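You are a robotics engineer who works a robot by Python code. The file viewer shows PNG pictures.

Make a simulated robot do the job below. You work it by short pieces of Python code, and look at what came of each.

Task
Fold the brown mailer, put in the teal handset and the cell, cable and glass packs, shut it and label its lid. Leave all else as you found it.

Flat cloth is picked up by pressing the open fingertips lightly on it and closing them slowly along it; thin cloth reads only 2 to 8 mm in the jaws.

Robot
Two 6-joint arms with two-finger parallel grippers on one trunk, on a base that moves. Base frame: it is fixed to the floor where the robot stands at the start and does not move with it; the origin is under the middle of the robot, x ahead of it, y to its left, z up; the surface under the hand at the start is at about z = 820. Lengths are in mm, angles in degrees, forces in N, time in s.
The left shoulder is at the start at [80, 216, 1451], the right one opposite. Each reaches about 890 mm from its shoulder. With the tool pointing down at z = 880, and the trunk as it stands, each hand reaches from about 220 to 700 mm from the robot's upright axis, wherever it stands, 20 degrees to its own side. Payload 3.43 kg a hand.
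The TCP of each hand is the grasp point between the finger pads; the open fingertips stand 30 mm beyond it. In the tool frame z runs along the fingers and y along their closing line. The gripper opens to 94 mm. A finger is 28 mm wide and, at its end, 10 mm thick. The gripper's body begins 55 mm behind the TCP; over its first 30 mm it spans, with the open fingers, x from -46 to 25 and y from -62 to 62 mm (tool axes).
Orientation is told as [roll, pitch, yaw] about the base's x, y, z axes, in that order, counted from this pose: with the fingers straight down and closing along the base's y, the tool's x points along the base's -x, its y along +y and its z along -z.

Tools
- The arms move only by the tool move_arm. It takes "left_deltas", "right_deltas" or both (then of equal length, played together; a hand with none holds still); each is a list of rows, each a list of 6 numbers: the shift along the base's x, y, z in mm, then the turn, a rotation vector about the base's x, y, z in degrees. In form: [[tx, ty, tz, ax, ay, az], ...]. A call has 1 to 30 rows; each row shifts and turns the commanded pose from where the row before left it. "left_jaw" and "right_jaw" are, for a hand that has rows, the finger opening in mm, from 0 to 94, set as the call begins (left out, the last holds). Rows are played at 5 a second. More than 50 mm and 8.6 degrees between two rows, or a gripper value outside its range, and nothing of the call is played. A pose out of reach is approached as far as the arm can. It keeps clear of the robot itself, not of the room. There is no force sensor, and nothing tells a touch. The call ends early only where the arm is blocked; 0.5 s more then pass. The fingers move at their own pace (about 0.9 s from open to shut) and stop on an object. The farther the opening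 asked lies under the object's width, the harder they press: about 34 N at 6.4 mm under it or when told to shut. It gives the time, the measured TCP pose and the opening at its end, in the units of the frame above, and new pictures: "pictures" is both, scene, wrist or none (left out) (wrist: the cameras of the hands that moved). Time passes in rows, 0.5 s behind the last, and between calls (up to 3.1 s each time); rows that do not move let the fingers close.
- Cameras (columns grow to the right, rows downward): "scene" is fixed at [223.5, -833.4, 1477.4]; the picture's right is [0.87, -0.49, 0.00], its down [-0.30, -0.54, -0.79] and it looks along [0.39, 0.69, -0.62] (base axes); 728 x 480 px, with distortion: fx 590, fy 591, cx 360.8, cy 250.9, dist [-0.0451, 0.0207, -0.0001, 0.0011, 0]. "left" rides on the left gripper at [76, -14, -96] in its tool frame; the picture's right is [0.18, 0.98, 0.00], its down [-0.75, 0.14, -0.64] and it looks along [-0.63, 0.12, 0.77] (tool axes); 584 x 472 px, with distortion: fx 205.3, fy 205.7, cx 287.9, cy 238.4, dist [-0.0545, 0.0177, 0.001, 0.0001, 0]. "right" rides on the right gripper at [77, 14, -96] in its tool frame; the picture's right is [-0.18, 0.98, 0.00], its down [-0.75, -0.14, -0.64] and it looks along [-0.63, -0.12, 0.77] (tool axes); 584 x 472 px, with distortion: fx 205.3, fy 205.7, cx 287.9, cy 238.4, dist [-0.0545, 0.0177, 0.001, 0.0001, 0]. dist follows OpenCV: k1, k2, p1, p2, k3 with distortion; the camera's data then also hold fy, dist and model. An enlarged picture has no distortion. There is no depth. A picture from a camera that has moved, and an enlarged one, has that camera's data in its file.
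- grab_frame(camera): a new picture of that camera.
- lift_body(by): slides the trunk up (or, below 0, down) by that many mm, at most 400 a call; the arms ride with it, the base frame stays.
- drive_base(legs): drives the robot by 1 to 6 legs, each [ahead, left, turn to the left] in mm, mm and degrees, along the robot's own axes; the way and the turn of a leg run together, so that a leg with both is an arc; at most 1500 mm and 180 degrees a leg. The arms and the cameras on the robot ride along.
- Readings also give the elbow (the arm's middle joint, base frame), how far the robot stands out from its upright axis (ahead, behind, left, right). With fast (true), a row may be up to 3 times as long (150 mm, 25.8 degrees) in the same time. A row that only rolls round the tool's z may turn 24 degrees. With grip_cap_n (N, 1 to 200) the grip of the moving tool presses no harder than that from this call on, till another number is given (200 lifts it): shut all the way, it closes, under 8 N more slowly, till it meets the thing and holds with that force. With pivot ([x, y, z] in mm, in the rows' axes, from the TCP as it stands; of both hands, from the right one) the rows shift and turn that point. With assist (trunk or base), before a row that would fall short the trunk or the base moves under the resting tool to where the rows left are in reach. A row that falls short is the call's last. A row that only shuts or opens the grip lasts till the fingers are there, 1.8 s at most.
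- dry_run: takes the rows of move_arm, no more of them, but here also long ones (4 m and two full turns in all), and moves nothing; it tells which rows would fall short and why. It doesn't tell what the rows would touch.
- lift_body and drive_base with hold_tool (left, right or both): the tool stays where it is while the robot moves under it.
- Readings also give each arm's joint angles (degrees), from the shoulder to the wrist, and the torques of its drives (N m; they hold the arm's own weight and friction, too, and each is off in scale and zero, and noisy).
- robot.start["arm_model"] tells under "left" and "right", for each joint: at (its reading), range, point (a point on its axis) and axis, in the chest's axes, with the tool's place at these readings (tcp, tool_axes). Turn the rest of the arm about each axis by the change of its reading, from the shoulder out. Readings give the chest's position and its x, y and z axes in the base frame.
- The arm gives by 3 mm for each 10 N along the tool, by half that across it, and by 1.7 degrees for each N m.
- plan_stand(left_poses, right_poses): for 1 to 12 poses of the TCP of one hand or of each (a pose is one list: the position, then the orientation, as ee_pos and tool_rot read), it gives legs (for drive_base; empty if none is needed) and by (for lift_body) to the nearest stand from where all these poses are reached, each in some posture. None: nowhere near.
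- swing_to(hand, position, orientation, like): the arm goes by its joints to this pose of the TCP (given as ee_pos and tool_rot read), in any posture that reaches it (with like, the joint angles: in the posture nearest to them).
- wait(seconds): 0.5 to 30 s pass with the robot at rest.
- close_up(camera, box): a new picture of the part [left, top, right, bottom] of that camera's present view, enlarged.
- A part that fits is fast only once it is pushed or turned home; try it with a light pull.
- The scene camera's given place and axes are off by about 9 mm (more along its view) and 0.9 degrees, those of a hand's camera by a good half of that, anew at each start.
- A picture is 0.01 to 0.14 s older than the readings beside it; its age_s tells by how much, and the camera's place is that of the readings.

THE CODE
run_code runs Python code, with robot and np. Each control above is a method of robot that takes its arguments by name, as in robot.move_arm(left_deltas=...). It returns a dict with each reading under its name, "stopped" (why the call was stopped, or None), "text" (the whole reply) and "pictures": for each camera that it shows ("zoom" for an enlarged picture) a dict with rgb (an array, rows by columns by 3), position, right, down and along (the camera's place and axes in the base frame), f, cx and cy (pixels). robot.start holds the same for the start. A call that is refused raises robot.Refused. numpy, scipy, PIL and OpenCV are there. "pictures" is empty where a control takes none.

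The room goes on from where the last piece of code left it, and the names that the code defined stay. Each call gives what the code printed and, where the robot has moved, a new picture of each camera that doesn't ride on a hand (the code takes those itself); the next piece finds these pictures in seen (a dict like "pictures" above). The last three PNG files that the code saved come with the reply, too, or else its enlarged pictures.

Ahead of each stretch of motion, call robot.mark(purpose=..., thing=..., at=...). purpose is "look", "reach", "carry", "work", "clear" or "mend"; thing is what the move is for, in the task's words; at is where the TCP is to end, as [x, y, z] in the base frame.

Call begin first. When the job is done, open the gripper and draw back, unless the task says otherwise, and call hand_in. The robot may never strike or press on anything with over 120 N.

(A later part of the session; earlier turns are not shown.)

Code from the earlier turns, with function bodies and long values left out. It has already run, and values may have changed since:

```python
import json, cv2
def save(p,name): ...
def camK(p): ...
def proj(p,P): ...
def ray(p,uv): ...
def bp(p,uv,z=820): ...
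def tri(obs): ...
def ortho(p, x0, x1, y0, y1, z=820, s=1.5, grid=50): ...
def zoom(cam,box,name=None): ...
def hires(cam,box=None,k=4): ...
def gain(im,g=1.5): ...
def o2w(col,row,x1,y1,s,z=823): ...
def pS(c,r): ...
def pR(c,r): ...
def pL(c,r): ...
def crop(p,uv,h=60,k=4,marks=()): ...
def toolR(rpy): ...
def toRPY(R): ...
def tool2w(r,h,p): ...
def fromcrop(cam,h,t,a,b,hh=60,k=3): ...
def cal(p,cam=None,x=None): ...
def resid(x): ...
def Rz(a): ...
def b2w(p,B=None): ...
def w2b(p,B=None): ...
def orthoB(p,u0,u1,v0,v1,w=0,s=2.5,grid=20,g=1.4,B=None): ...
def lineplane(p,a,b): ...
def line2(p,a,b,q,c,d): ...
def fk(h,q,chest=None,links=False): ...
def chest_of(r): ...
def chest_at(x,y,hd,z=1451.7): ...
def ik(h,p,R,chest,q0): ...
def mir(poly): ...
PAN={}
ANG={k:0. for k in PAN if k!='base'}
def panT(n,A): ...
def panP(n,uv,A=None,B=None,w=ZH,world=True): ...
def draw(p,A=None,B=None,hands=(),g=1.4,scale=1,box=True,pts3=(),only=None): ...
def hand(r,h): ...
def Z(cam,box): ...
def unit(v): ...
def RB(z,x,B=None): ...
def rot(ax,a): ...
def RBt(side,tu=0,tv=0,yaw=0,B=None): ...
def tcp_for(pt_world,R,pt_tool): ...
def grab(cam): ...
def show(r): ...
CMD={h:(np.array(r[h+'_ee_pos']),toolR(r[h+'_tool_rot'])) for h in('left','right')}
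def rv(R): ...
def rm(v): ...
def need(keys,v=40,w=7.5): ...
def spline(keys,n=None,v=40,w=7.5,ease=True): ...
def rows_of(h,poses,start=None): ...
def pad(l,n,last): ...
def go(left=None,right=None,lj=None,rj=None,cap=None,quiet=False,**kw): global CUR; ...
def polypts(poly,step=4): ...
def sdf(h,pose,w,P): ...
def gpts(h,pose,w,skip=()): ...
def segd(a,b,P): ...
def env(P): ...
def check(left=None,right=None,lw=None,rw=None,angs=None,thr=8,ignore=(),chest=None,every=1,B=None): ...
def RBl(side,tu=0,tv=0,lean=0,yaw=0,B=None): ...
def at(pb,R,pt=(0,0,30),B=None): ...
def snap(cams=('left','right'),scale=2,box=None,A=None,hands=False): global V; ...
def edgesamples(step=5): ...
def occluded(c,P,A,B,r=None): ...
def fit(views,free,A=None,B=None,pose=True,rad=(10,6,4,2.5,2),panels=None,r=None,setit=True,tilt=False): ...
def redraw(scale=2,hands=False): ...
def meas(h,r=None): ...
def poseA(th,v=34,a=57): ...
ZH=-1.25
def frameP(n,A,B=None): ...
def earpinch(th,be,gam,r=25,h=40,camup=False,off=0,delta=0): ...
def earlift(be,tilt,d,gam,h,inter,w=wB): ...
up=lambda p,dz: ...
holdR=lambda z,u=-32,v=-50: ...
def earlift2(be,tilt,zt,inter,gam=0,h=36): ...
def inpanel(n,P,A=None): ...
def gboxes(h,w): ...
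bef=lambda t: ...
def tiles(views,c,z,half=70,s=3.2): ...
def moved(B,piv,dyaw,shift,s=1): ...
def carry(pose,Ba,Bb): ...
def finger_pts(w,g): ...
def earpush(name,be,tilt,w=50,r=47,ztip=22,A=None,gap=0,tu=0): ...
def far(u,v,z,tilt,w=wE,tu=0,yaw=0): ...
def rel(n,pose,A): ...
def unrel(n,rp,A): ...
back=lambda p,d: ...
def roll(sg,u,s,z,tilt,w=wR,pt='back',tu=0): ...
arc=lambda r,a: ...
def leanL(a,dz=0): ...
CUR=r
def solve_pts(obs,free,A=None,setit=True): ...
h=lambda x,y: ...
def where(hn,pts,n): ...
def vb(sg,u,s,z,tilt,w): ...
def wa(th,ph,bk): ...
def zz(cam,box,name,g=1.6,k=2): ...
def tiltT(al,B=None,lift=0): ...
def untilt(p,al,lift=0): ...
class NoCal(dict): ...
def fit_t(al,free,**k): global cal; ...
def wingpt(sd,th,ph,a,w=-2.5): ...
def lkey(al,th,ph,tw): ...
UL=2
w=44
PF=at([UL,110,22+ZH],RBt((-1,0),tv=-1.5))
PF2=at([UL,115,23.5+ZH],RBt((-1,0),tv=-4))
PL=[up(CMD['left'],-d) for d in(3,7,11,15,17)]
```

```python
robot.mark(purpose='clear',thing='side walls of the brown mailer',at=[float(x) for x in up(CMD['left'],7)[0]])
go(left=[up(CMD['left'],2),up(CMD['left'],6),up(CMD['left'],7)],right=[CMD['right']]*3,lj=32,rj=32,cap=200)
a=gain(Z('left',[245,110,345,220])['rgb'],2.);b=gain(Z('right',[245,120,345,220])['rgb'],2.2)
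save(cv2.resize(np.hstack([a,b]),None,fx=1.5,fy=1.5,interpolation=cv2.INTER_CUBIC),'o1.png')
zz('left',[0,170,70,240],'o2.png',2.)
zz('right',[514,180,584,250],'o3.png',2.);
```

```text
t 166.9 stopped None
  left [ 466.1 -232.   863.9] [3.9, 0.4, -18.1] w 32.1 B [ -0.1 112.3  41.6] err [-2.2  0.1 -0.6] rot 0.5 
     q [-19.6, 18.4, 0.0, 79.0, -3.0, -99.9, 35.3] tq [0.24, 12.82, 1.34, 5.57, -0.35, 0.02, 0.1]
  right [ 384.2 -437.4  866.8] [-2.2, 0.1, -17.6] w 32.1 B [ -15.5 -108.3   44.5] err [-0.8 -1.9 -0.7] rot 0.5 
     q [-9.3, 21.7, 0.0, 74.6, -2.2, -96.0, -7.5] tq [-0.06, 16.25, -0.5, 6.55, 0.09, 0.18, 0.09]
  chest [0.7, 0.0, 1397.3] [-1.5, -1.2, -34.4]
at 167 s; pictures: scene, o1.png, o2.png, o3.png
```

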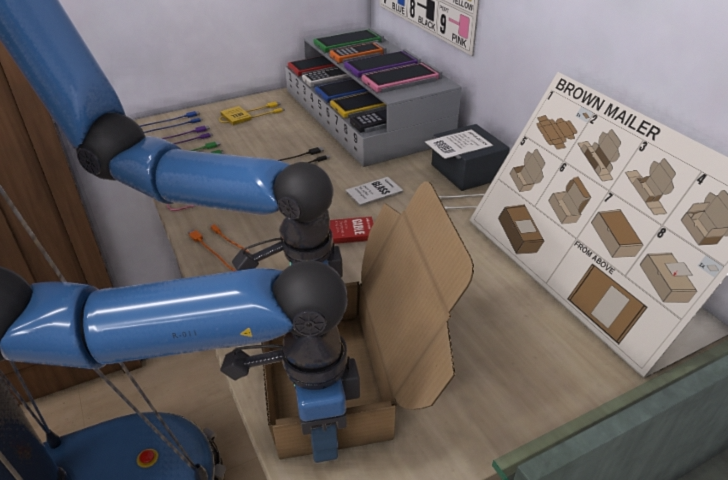

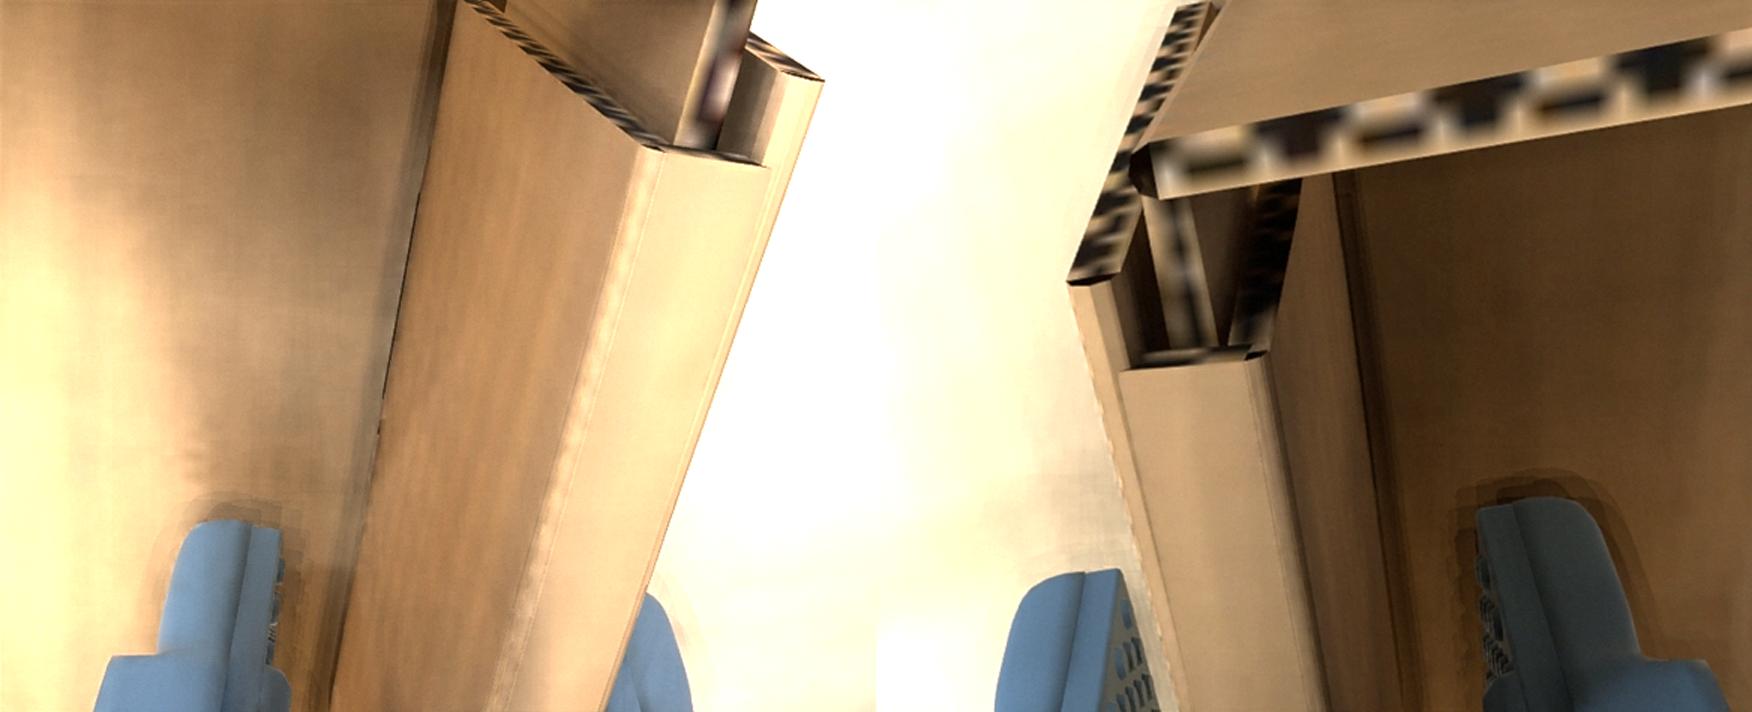

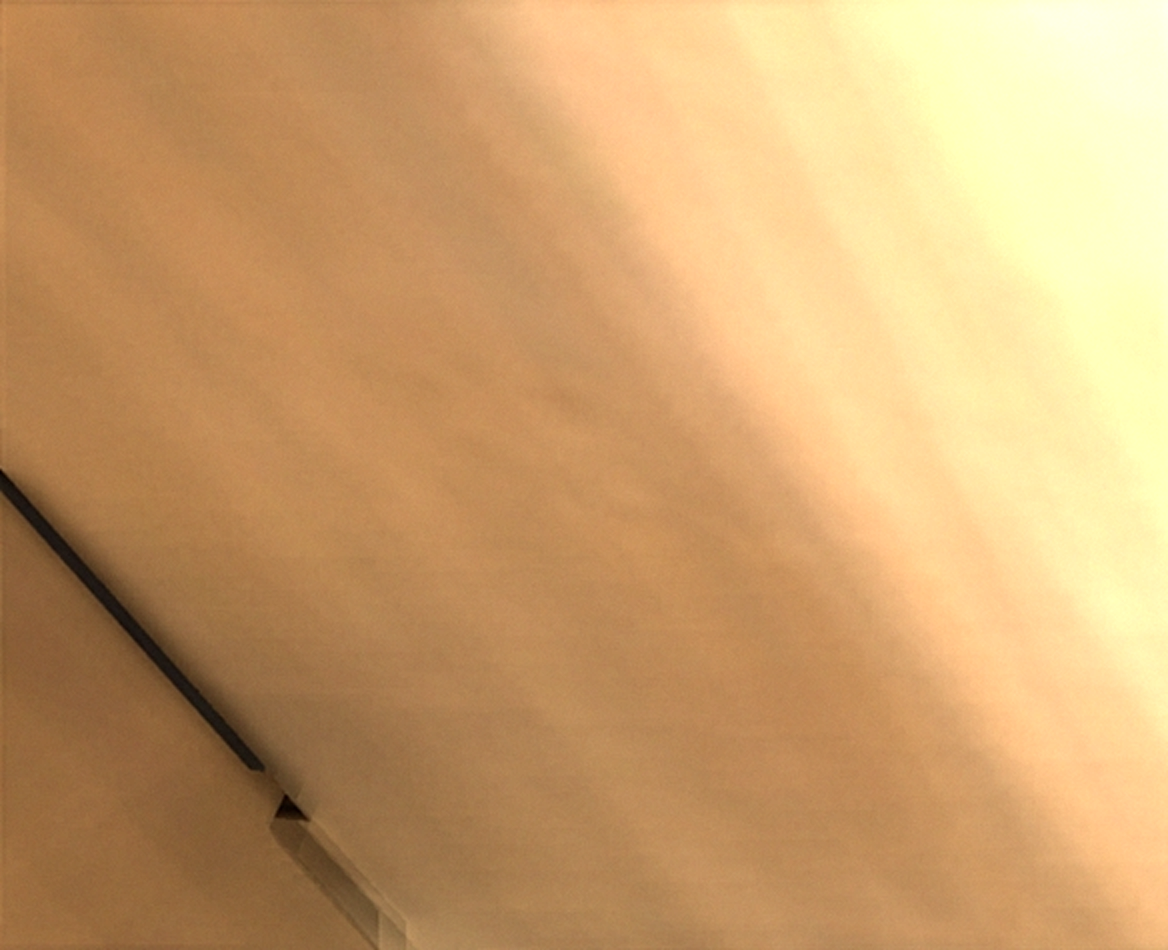

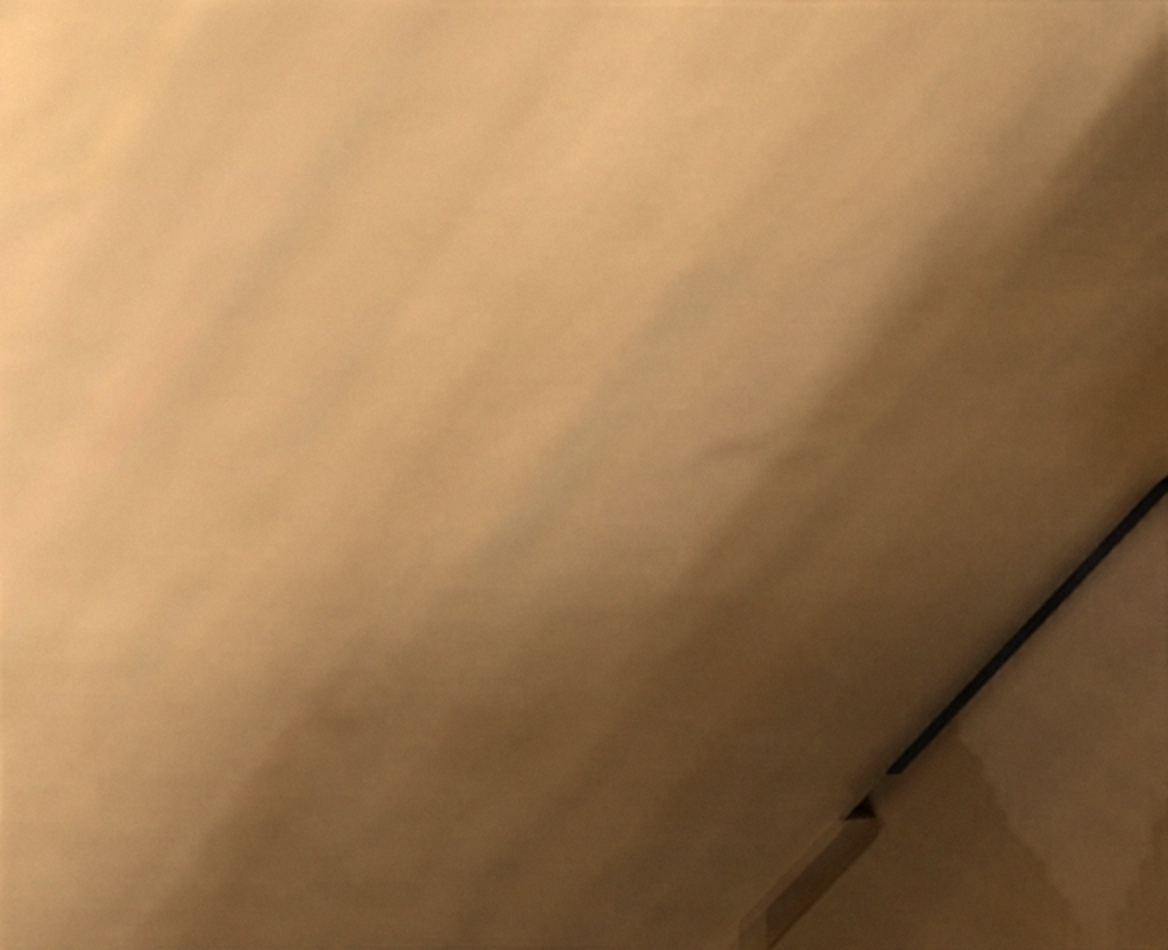

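```python
w=32
def rimp(sg,u,s,z,t): return roll(sg,u,s,z-ZH,t,w=w,pt='pad')
PL=spline([CMD['left'],rimp(1,2,-16,50,-4),rimp(1,2,-13,76,-5),rimp(1,2,-1,78,-6)],4)+[rimp(1,2,-0.5,z,-6) for z in(70,65,62)]
PR=spline([CMD['right'],rimp(-1,-12,-21,50,-3),rimp(-1,-8,-18,77,-5),rimp(-1,-6,-6,79,-6)],4)+[rimp(-1,-6,-5.5,z,-6) for z in(71,66,63)]
ANG.update(earFL=90,earBL=90,outR=89)
check(left=PL,right=PR,thr=3,ignore=('earFR','earBR','earFL','earBL'))
robot.mark(purpose='work',thing='tops of the inner walls of the brown mailer',at=[float(x) for x in PL[-1][0]])
go(left=PL,right=PR)
V={c:grab(c) for c in('left','right')}
save(cv2.resize(np.hstack([gain(V['left']['rgb'],1.3),gain(V['right']['rgb'],1.3)]),None,fx=1.5,fy=1.5,interpolation=cv2.INTER_CUBIC),'o1.png')
def tabzoom(cam,sg,u,name,half=24,g=2.):
    p=V[cam];c=proj(cal(p),b2w([u,sg*105,0]));print(cam,c)
    x=min(max(c[0],half),584-half);y=min(max(c[1],half),472-half)
    return zz(cam,[x-half,y-half,x+half,y+half],name,g)
tabzoom('left',-1,45,'o2.png');tabzoom('right',1,45,'o3.png');
```

```text
0 |L J[ -20   19   81   -3 -102   36] |R J[-10  22  77  -2 -99  -7]
 1 |L J[ -20   19   85   -3 -107   36] |R J[ -10   23   80   -3 -103   -7]
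 2 |L J[ -20   20   89   -4 -111   35] |R J[ -10   24   83   -5 -106   -8]
 3 |L J[ -19   19   90   -5 -112   34] |R J[ -10   24   82   -6 -106   -9]
 4 |L J[ -19   19   89   -5 -111   34] outL:tip 1.7 rimL:tip 1.7 inL:tip 1.2 |R J[ -10   24   81   -6 -104   -9] inR:tip 2.9
 5 |L J[ -19   19   88   -5 -110   34] outL:tip 0.2 rimL:tip -3.3 inL:tip -3.8 |R J[ -10   24   81   -6 -104   -9] rimR:tip 0.9 inR:tip 1.3
 6 |L J[ -19   19   88   -5 -110   34] outL:tip 0.1 rimL:tip -4.9 inL:tip -4.3 |R J[ -10   24   80   -6 -103   -8] rimR:tip 1.2 inR:tip 1.2
t 168.5 stopped None
  left [ 470.2 -220.4  921.8] [5.7, -0.1, -18.2] w 31.9 B [  0.3 124.6  99.5] err [-1.9 -0.1  6. ] rot 0.5 
     q [-19.1, 18.9, 0.0, 88.3, -5.0, -110.6, 33.7] tq [0.38, 7.0, 1.31, 1.16, -0.17, -0.03, 0.15]
  right [ 388.1 -452.5  924.1] [-6.2, -0.3, -17.7] w 31.7 B [  -7.1 -121.5  101.8] err [-1.4 -0.8  7.3] rot 0.4 
     q [-9.4, 24.0, 0.0, 80.6, -6.2, -103.7, -8.7] tq [-0.06, 11.21, -0.34, 2.52, 0.26, 0.2, 0.1]
  chest [-2.4, 2.1, 1397.5] [-1.5, -1.2, -34.4]
left [ 36.69 185.36]
right [551.08 193.22]
at 169 s; pictures: scene, o1.png, o2.png, o3.png
```

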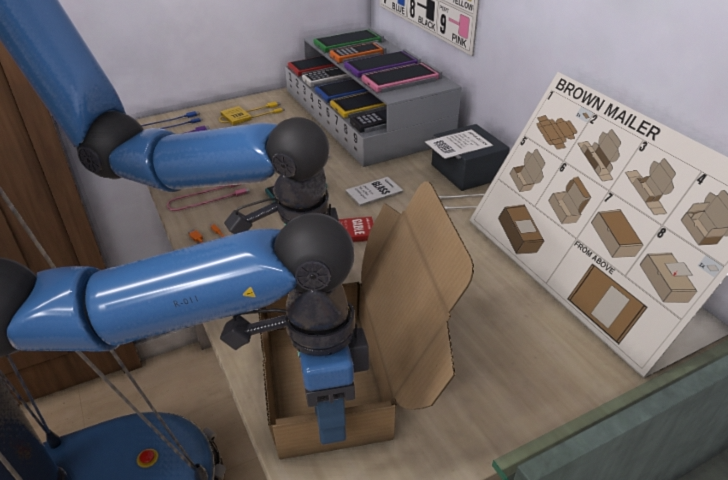

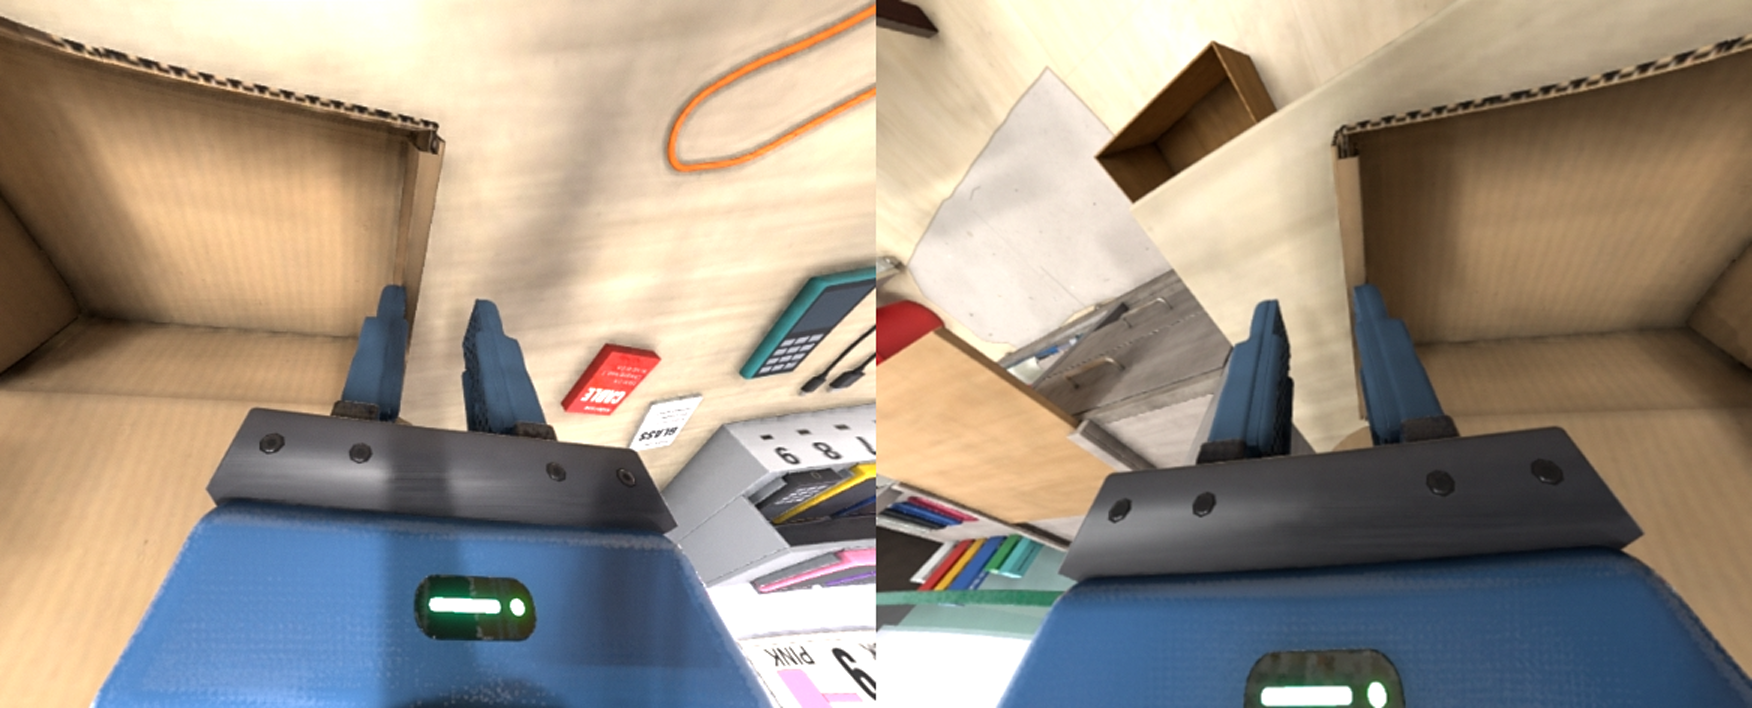

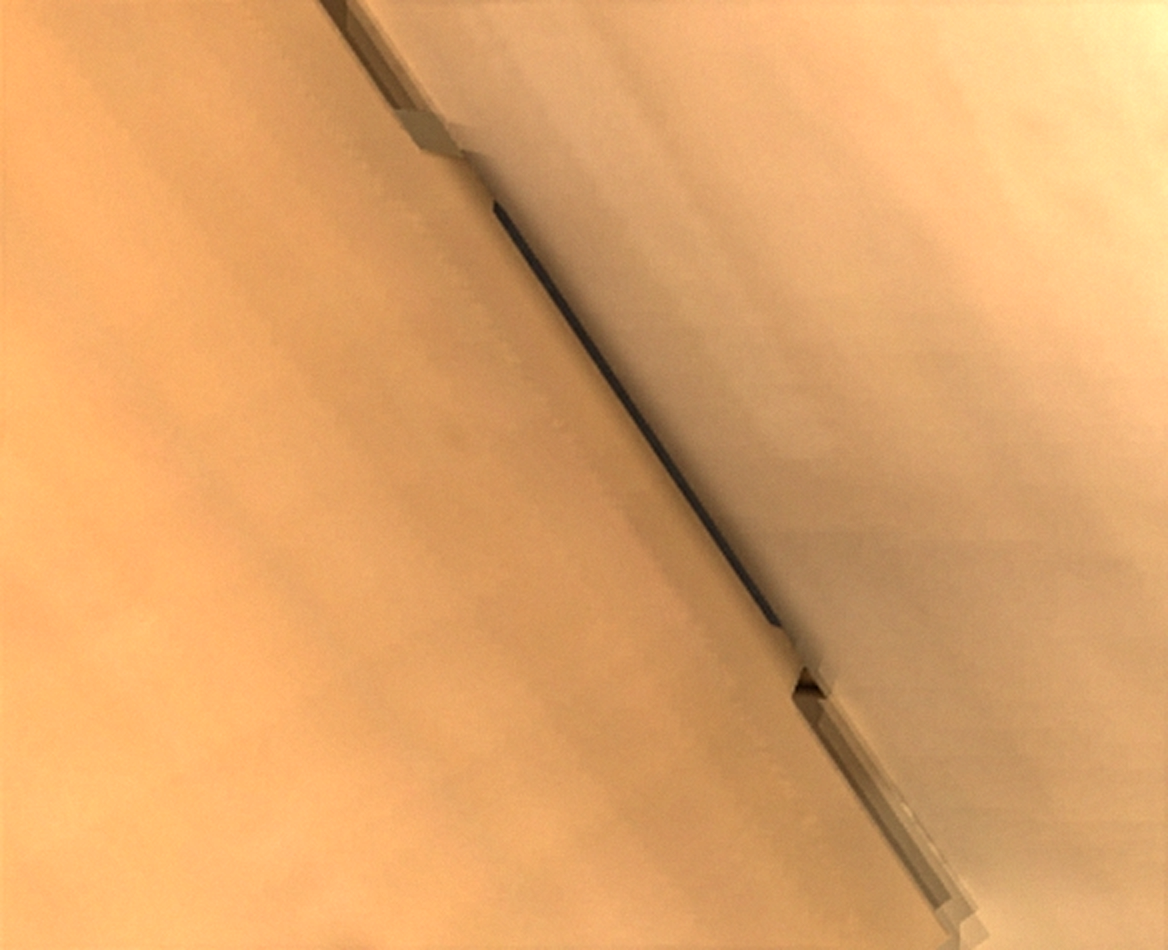

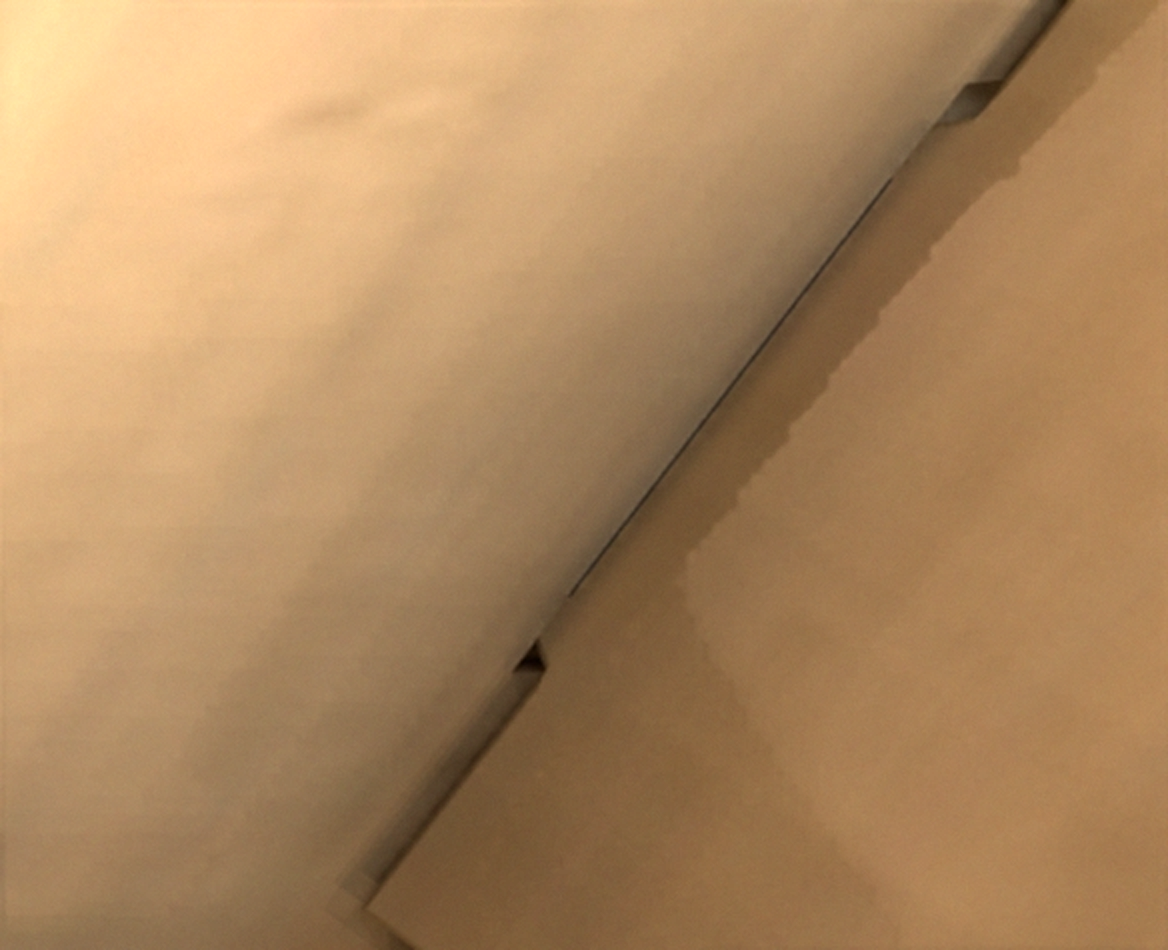

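```python
robot.mark(purpose='work',thing='tops of the inner walls of the brown mailer',at=[float(x) for x in up(CMD['left'],-5)[0]])
go(left=[up(CMD['left'],-3),up(CMD['left'],-5)],right=[up(CMD['right'],-3),up(CMD['right'],-5)])
V={c:grab(c) for c in('left','right')}
a=gain(Z('left',[240,70,320,150])['rgb'],1.6);b=gain(Z('right',[275,70,355,150])['rgb'],1.6)
save(cv2.resize(np.hstack([a,b]),None,fx=1.5,fy=1.5,interpolation=cv2.INTER_CUBIC),'o1.png')
tabzoom('left',-1,45,'o2.png');tabzoom('right',1,45,'o3.png');
print(CUR['text'][-200:])
```

```text
t 169.3 stopped None
  left [ 469.9 -220.9  921.2] [5.4, -0.4, -18.1] w 31.9 B [  0.1 124.   98.9] err [-2.2 -0.6 10.4] rot 0.8 
     q [-19.0, 18.8, 0.0, 88.3, -4.8, -109.9, 33.7] tq [-0.13, 1.89, 1.33, -1.2, -0.01, -0.36, 0.12]
  right [ 389.8 -452.1  922.3] [-5.9, -0.3, -17.7] w 31.7 B [  -5.6 -120.6  100. ] err [ 0.3 -0.4 10.5] rot 0.3 
     q [-9.3, 24.1, 0.0, 80.1, -5.9, -103.3, -8.7] tq [-0.12, 7.09, -0.42, -0.44, 0.26, 0.31, 0.14]
  chest [-3.6, 2.7, 1396.8] [-1.5, -1.2, -34.4]
left [ 38.69 185.7 ]
right [549.34 192.61]
 y, heading: [-1.5, -1.2, -34.4]
stands out: [622.0, 397.0, 365.0, 364.0]
chest position: [-3.6, 2.7, 1396.8]
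chest axes: [[0.8262, -0.5633, 0.0037], [0.5633, 0.8262, -0.0003], [-0.0028, 0.0024, 1.0]]
at 169 s; pictures: scene, o1.png, o2.png, o3.png
```

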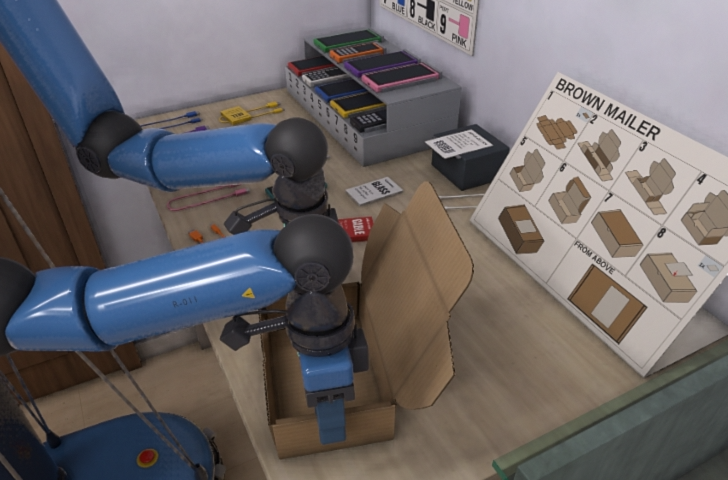

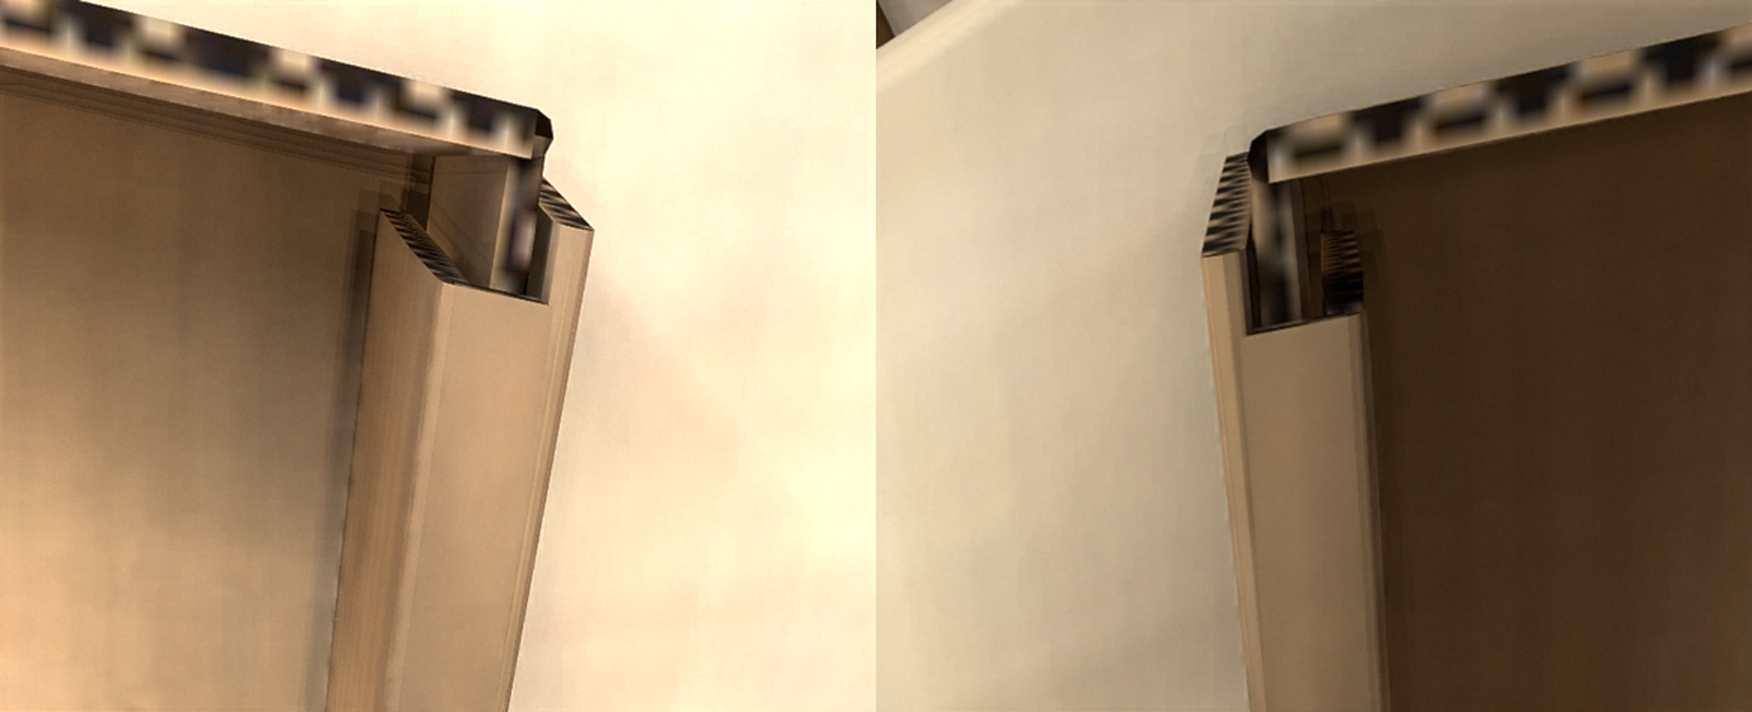

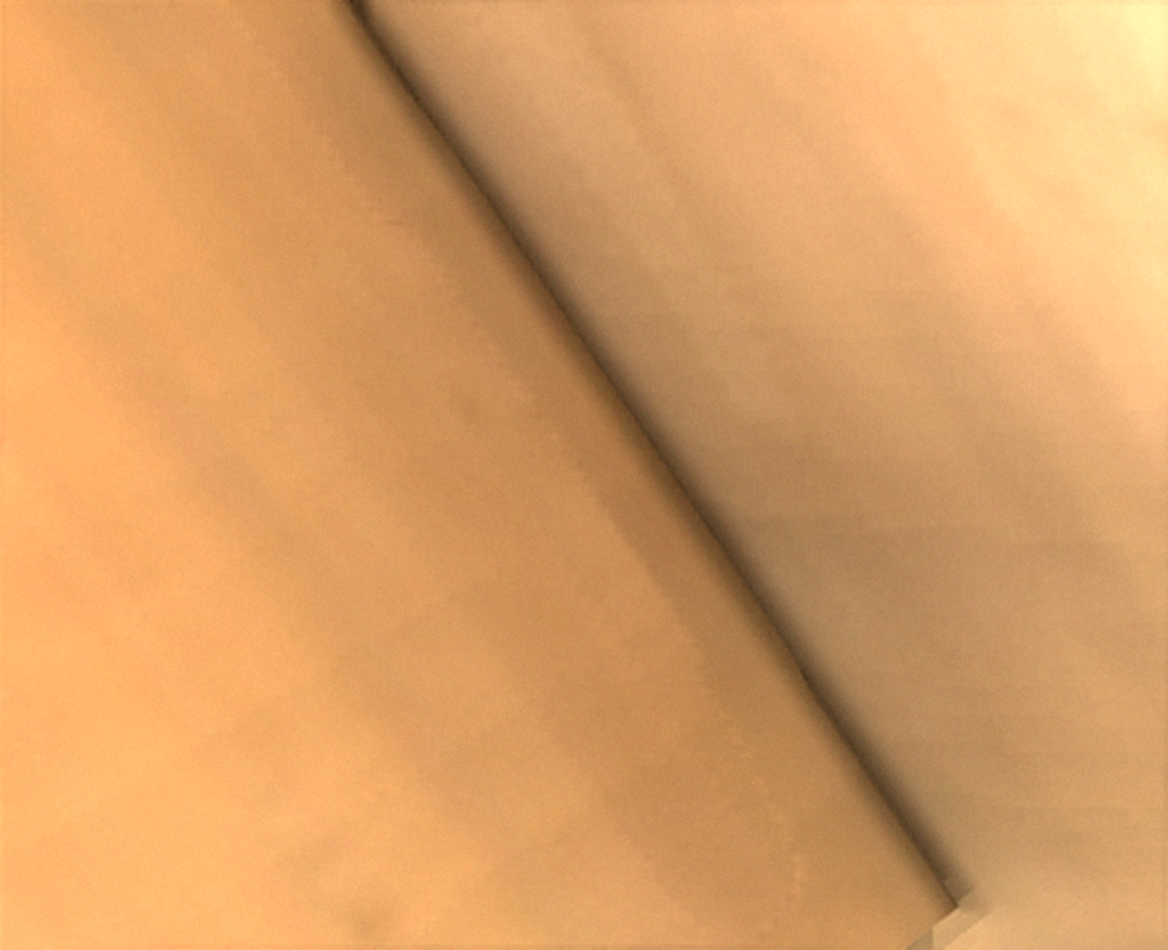

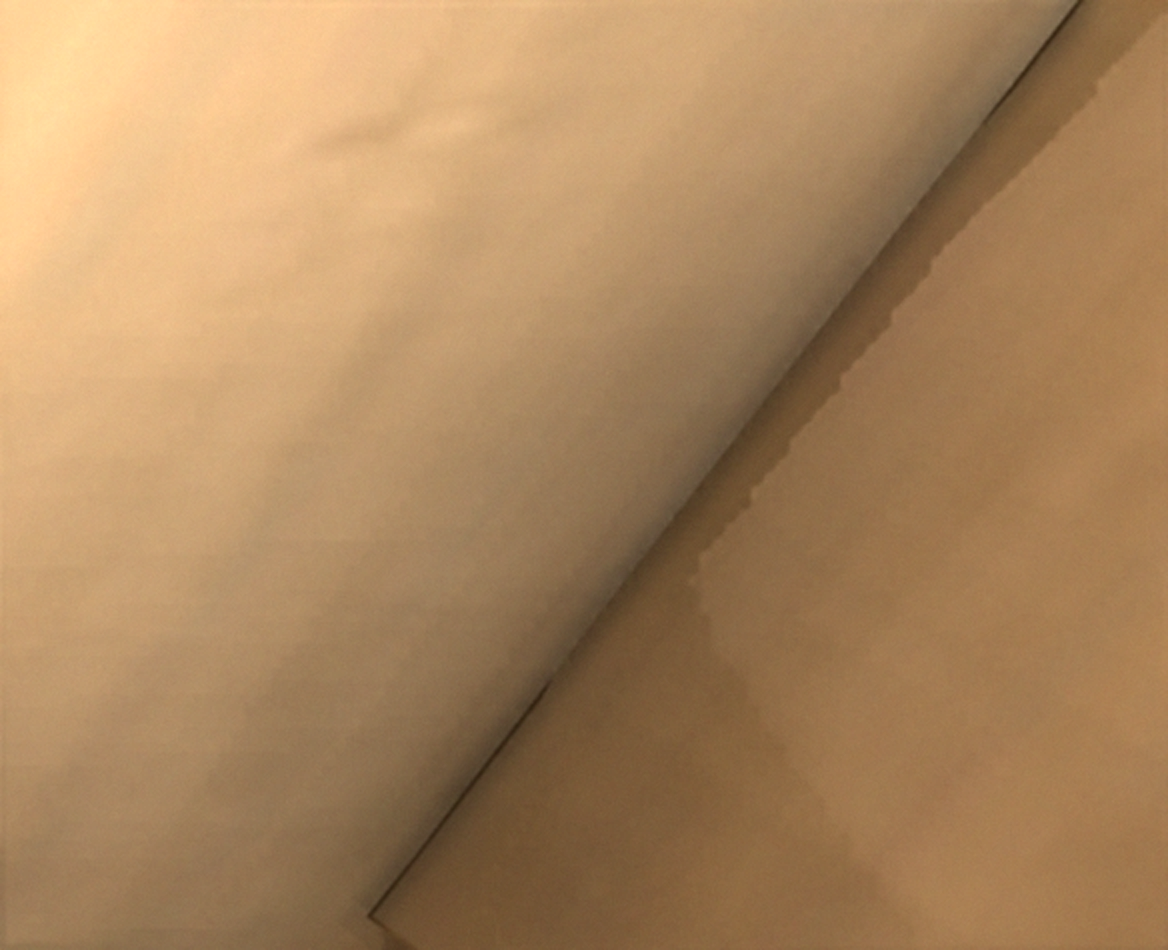

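```python
HL3=hires('left',[330,120,584,340]);HS3=hires('scene',[200,80,480,260],k=5)
save(ortho(cal(HL3),500,820,-120,200,z=832,s=3,grid=20),'o1.png')
save(gain(ortho(cal(HS3),500,820,-120,200,z=832,s=3,grid=20),1.5),'o2.png')
save(gain(ortho(cal(HS3),520,720,420,620,z=832,s=4,grid=20),1.5),'o3.png')
```

```text
at 169 s; pictures: o1.png, o2.png, o3.png
```

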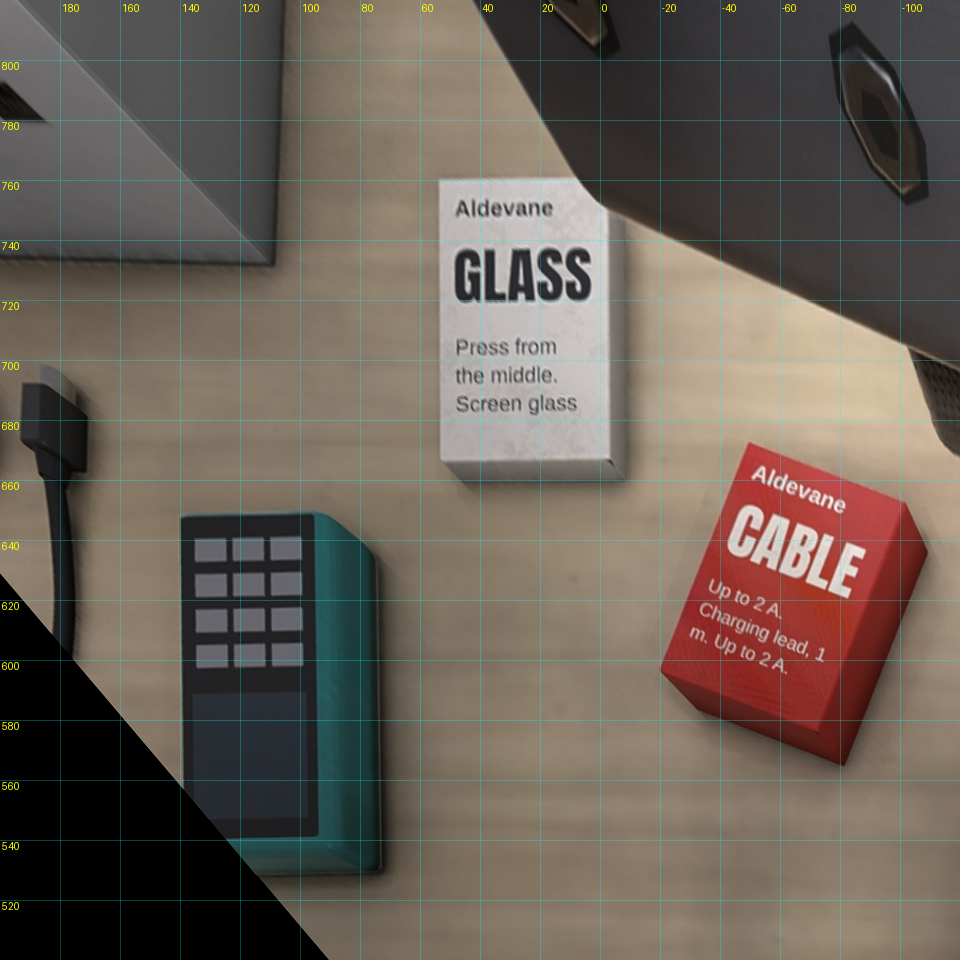

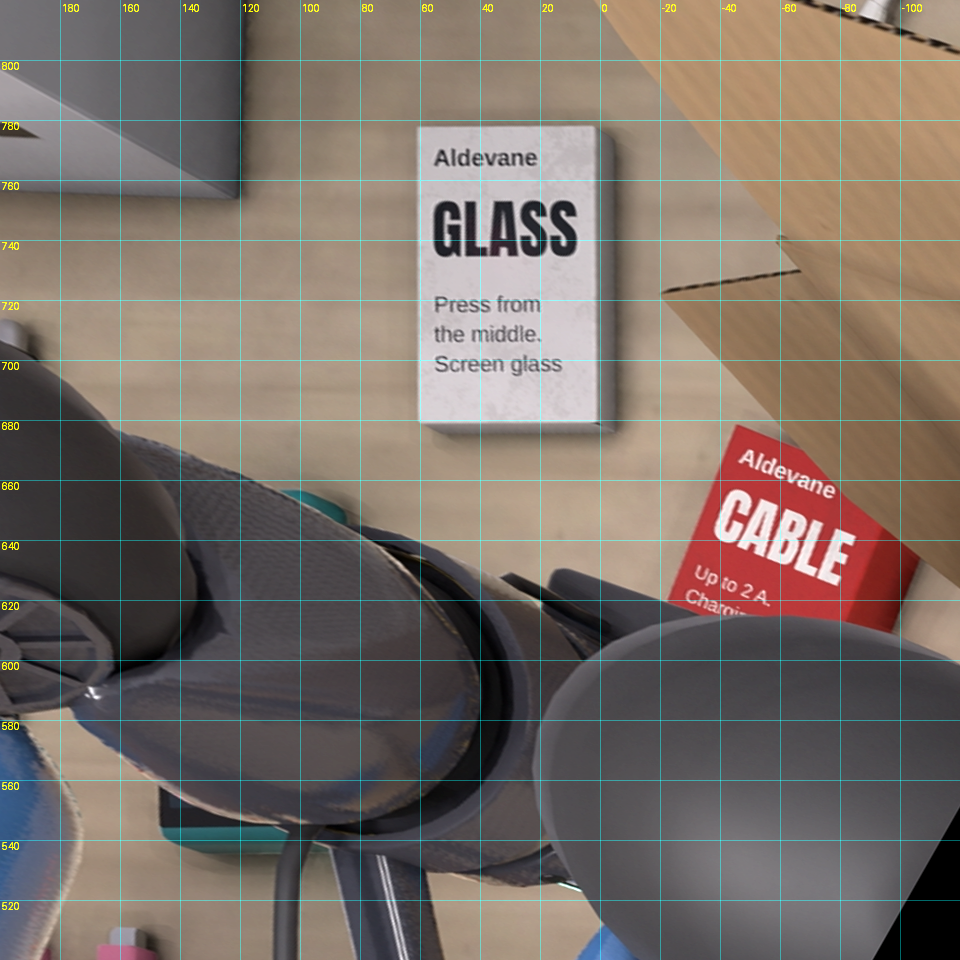

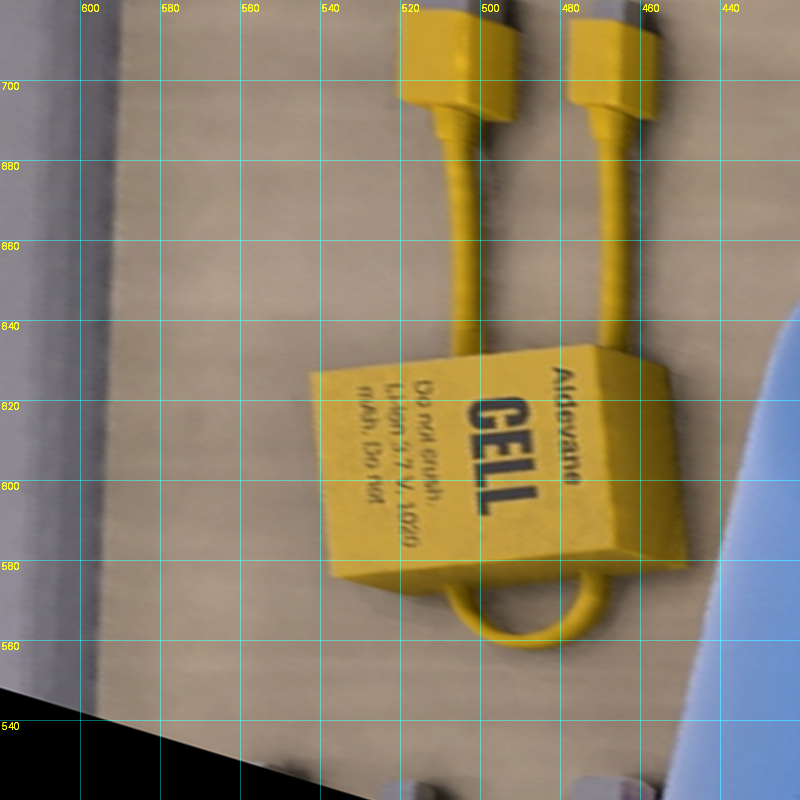

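```python
def tri_o(obs):
    return tri([(cal(p),proj(cal(p),np.array([x,y,z],float))) for p,x,y,z in obs])
for nm,a,b in(('g1',(760.3,54),(778,61)),('g2',(667,53.5),(679,60.5)),('g3',(667,-3),(679,1)),('c1',(672.5,-49.3),(678,-45)),('h',(543,139),(544,146))):
    X,e=tri_o([(HL3,*a,832),(HS3,*b,832)]);print(nm,np.round(X,1),e)
def onz(p,x,y,z0,z): return np.round(bp(cal(p),proj(cal(p),np.array([x,y,z0],float)),z),1)
print('glass bottom',onz(HL3,660,-9,832,819.8),onz(HS3,676.5,-5.5,832,819.8))
print('cable bottom',onz(HL3,565,-81,832,819.8),onz(HL3,636,-109,832,819.8),onz(HL3,583.5,-33,832,819.8))
print('handset bottom',onz(HL3,530,73.5,832,819.8),onz(HL3,636,75,832,819.8))
print('cell bottom',onz(HS3,578,448,832,823.5),onz(HS3,628,453,832,823.5),onz(HS3,578,448,832,819.8),[onz(HS3,650,y,832,821.8) for y in(504,467)],onz(HS3,560,487,832,821.8))
V={c:grab(c) for c in('left','right')};V['zoom']=Z('scene',[170,200,470,470])
pn2=[n for n in PAN if not n.startswith('ear')]
ANG.update(outR=89,outL=89,rimR=95,inR=86,rimL=95,inL=86)
fit(list(V.values()),['front','back','lid','outR','outL'],panels=pn2,rad=(4,3,2,2));redraw()
```

```text
g1 [787.6  75.2 819.8] [1.5, 1.5]
g2 [686.5  73.7 820.4] [1.6, 1.6]
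g3 [685.8  12.5 821.1] [1.6, 1.6]
c1 [678.4 -45.  829.8] [1.7, 1.7]
h [547.5 152.6 826.3] [1.5, 1.5]
glass bottom [678.2   5.2 819.8] [685.1  10.  819.8]
cable bottom [576.9 -71.6 819.8] [ 652.6 -101.5  819.8] [596.6 -20.4 819.8]
handset bottom [539.6  93.2 819.8] [652.6  94.8 819.8]
cell bottom [582.7 464.7 823.5] [633.4 469.8 823.5] [584.7 472.1 819.8] [array([656.8, 525. , 821.8]), array([656.8, 487.4, 821.8])] [565.4 507.7 821.8]
fit c [ 432.3 -338.8  822.3] yaw -18.1 {'front': 85.8, 'back': 85.7, 'lid': -20.4, 'outR': 91.5, 'outL': 88.8} med 0.35 1078
at 169 s; pictures: o1.png, o2.png, o3.png
```

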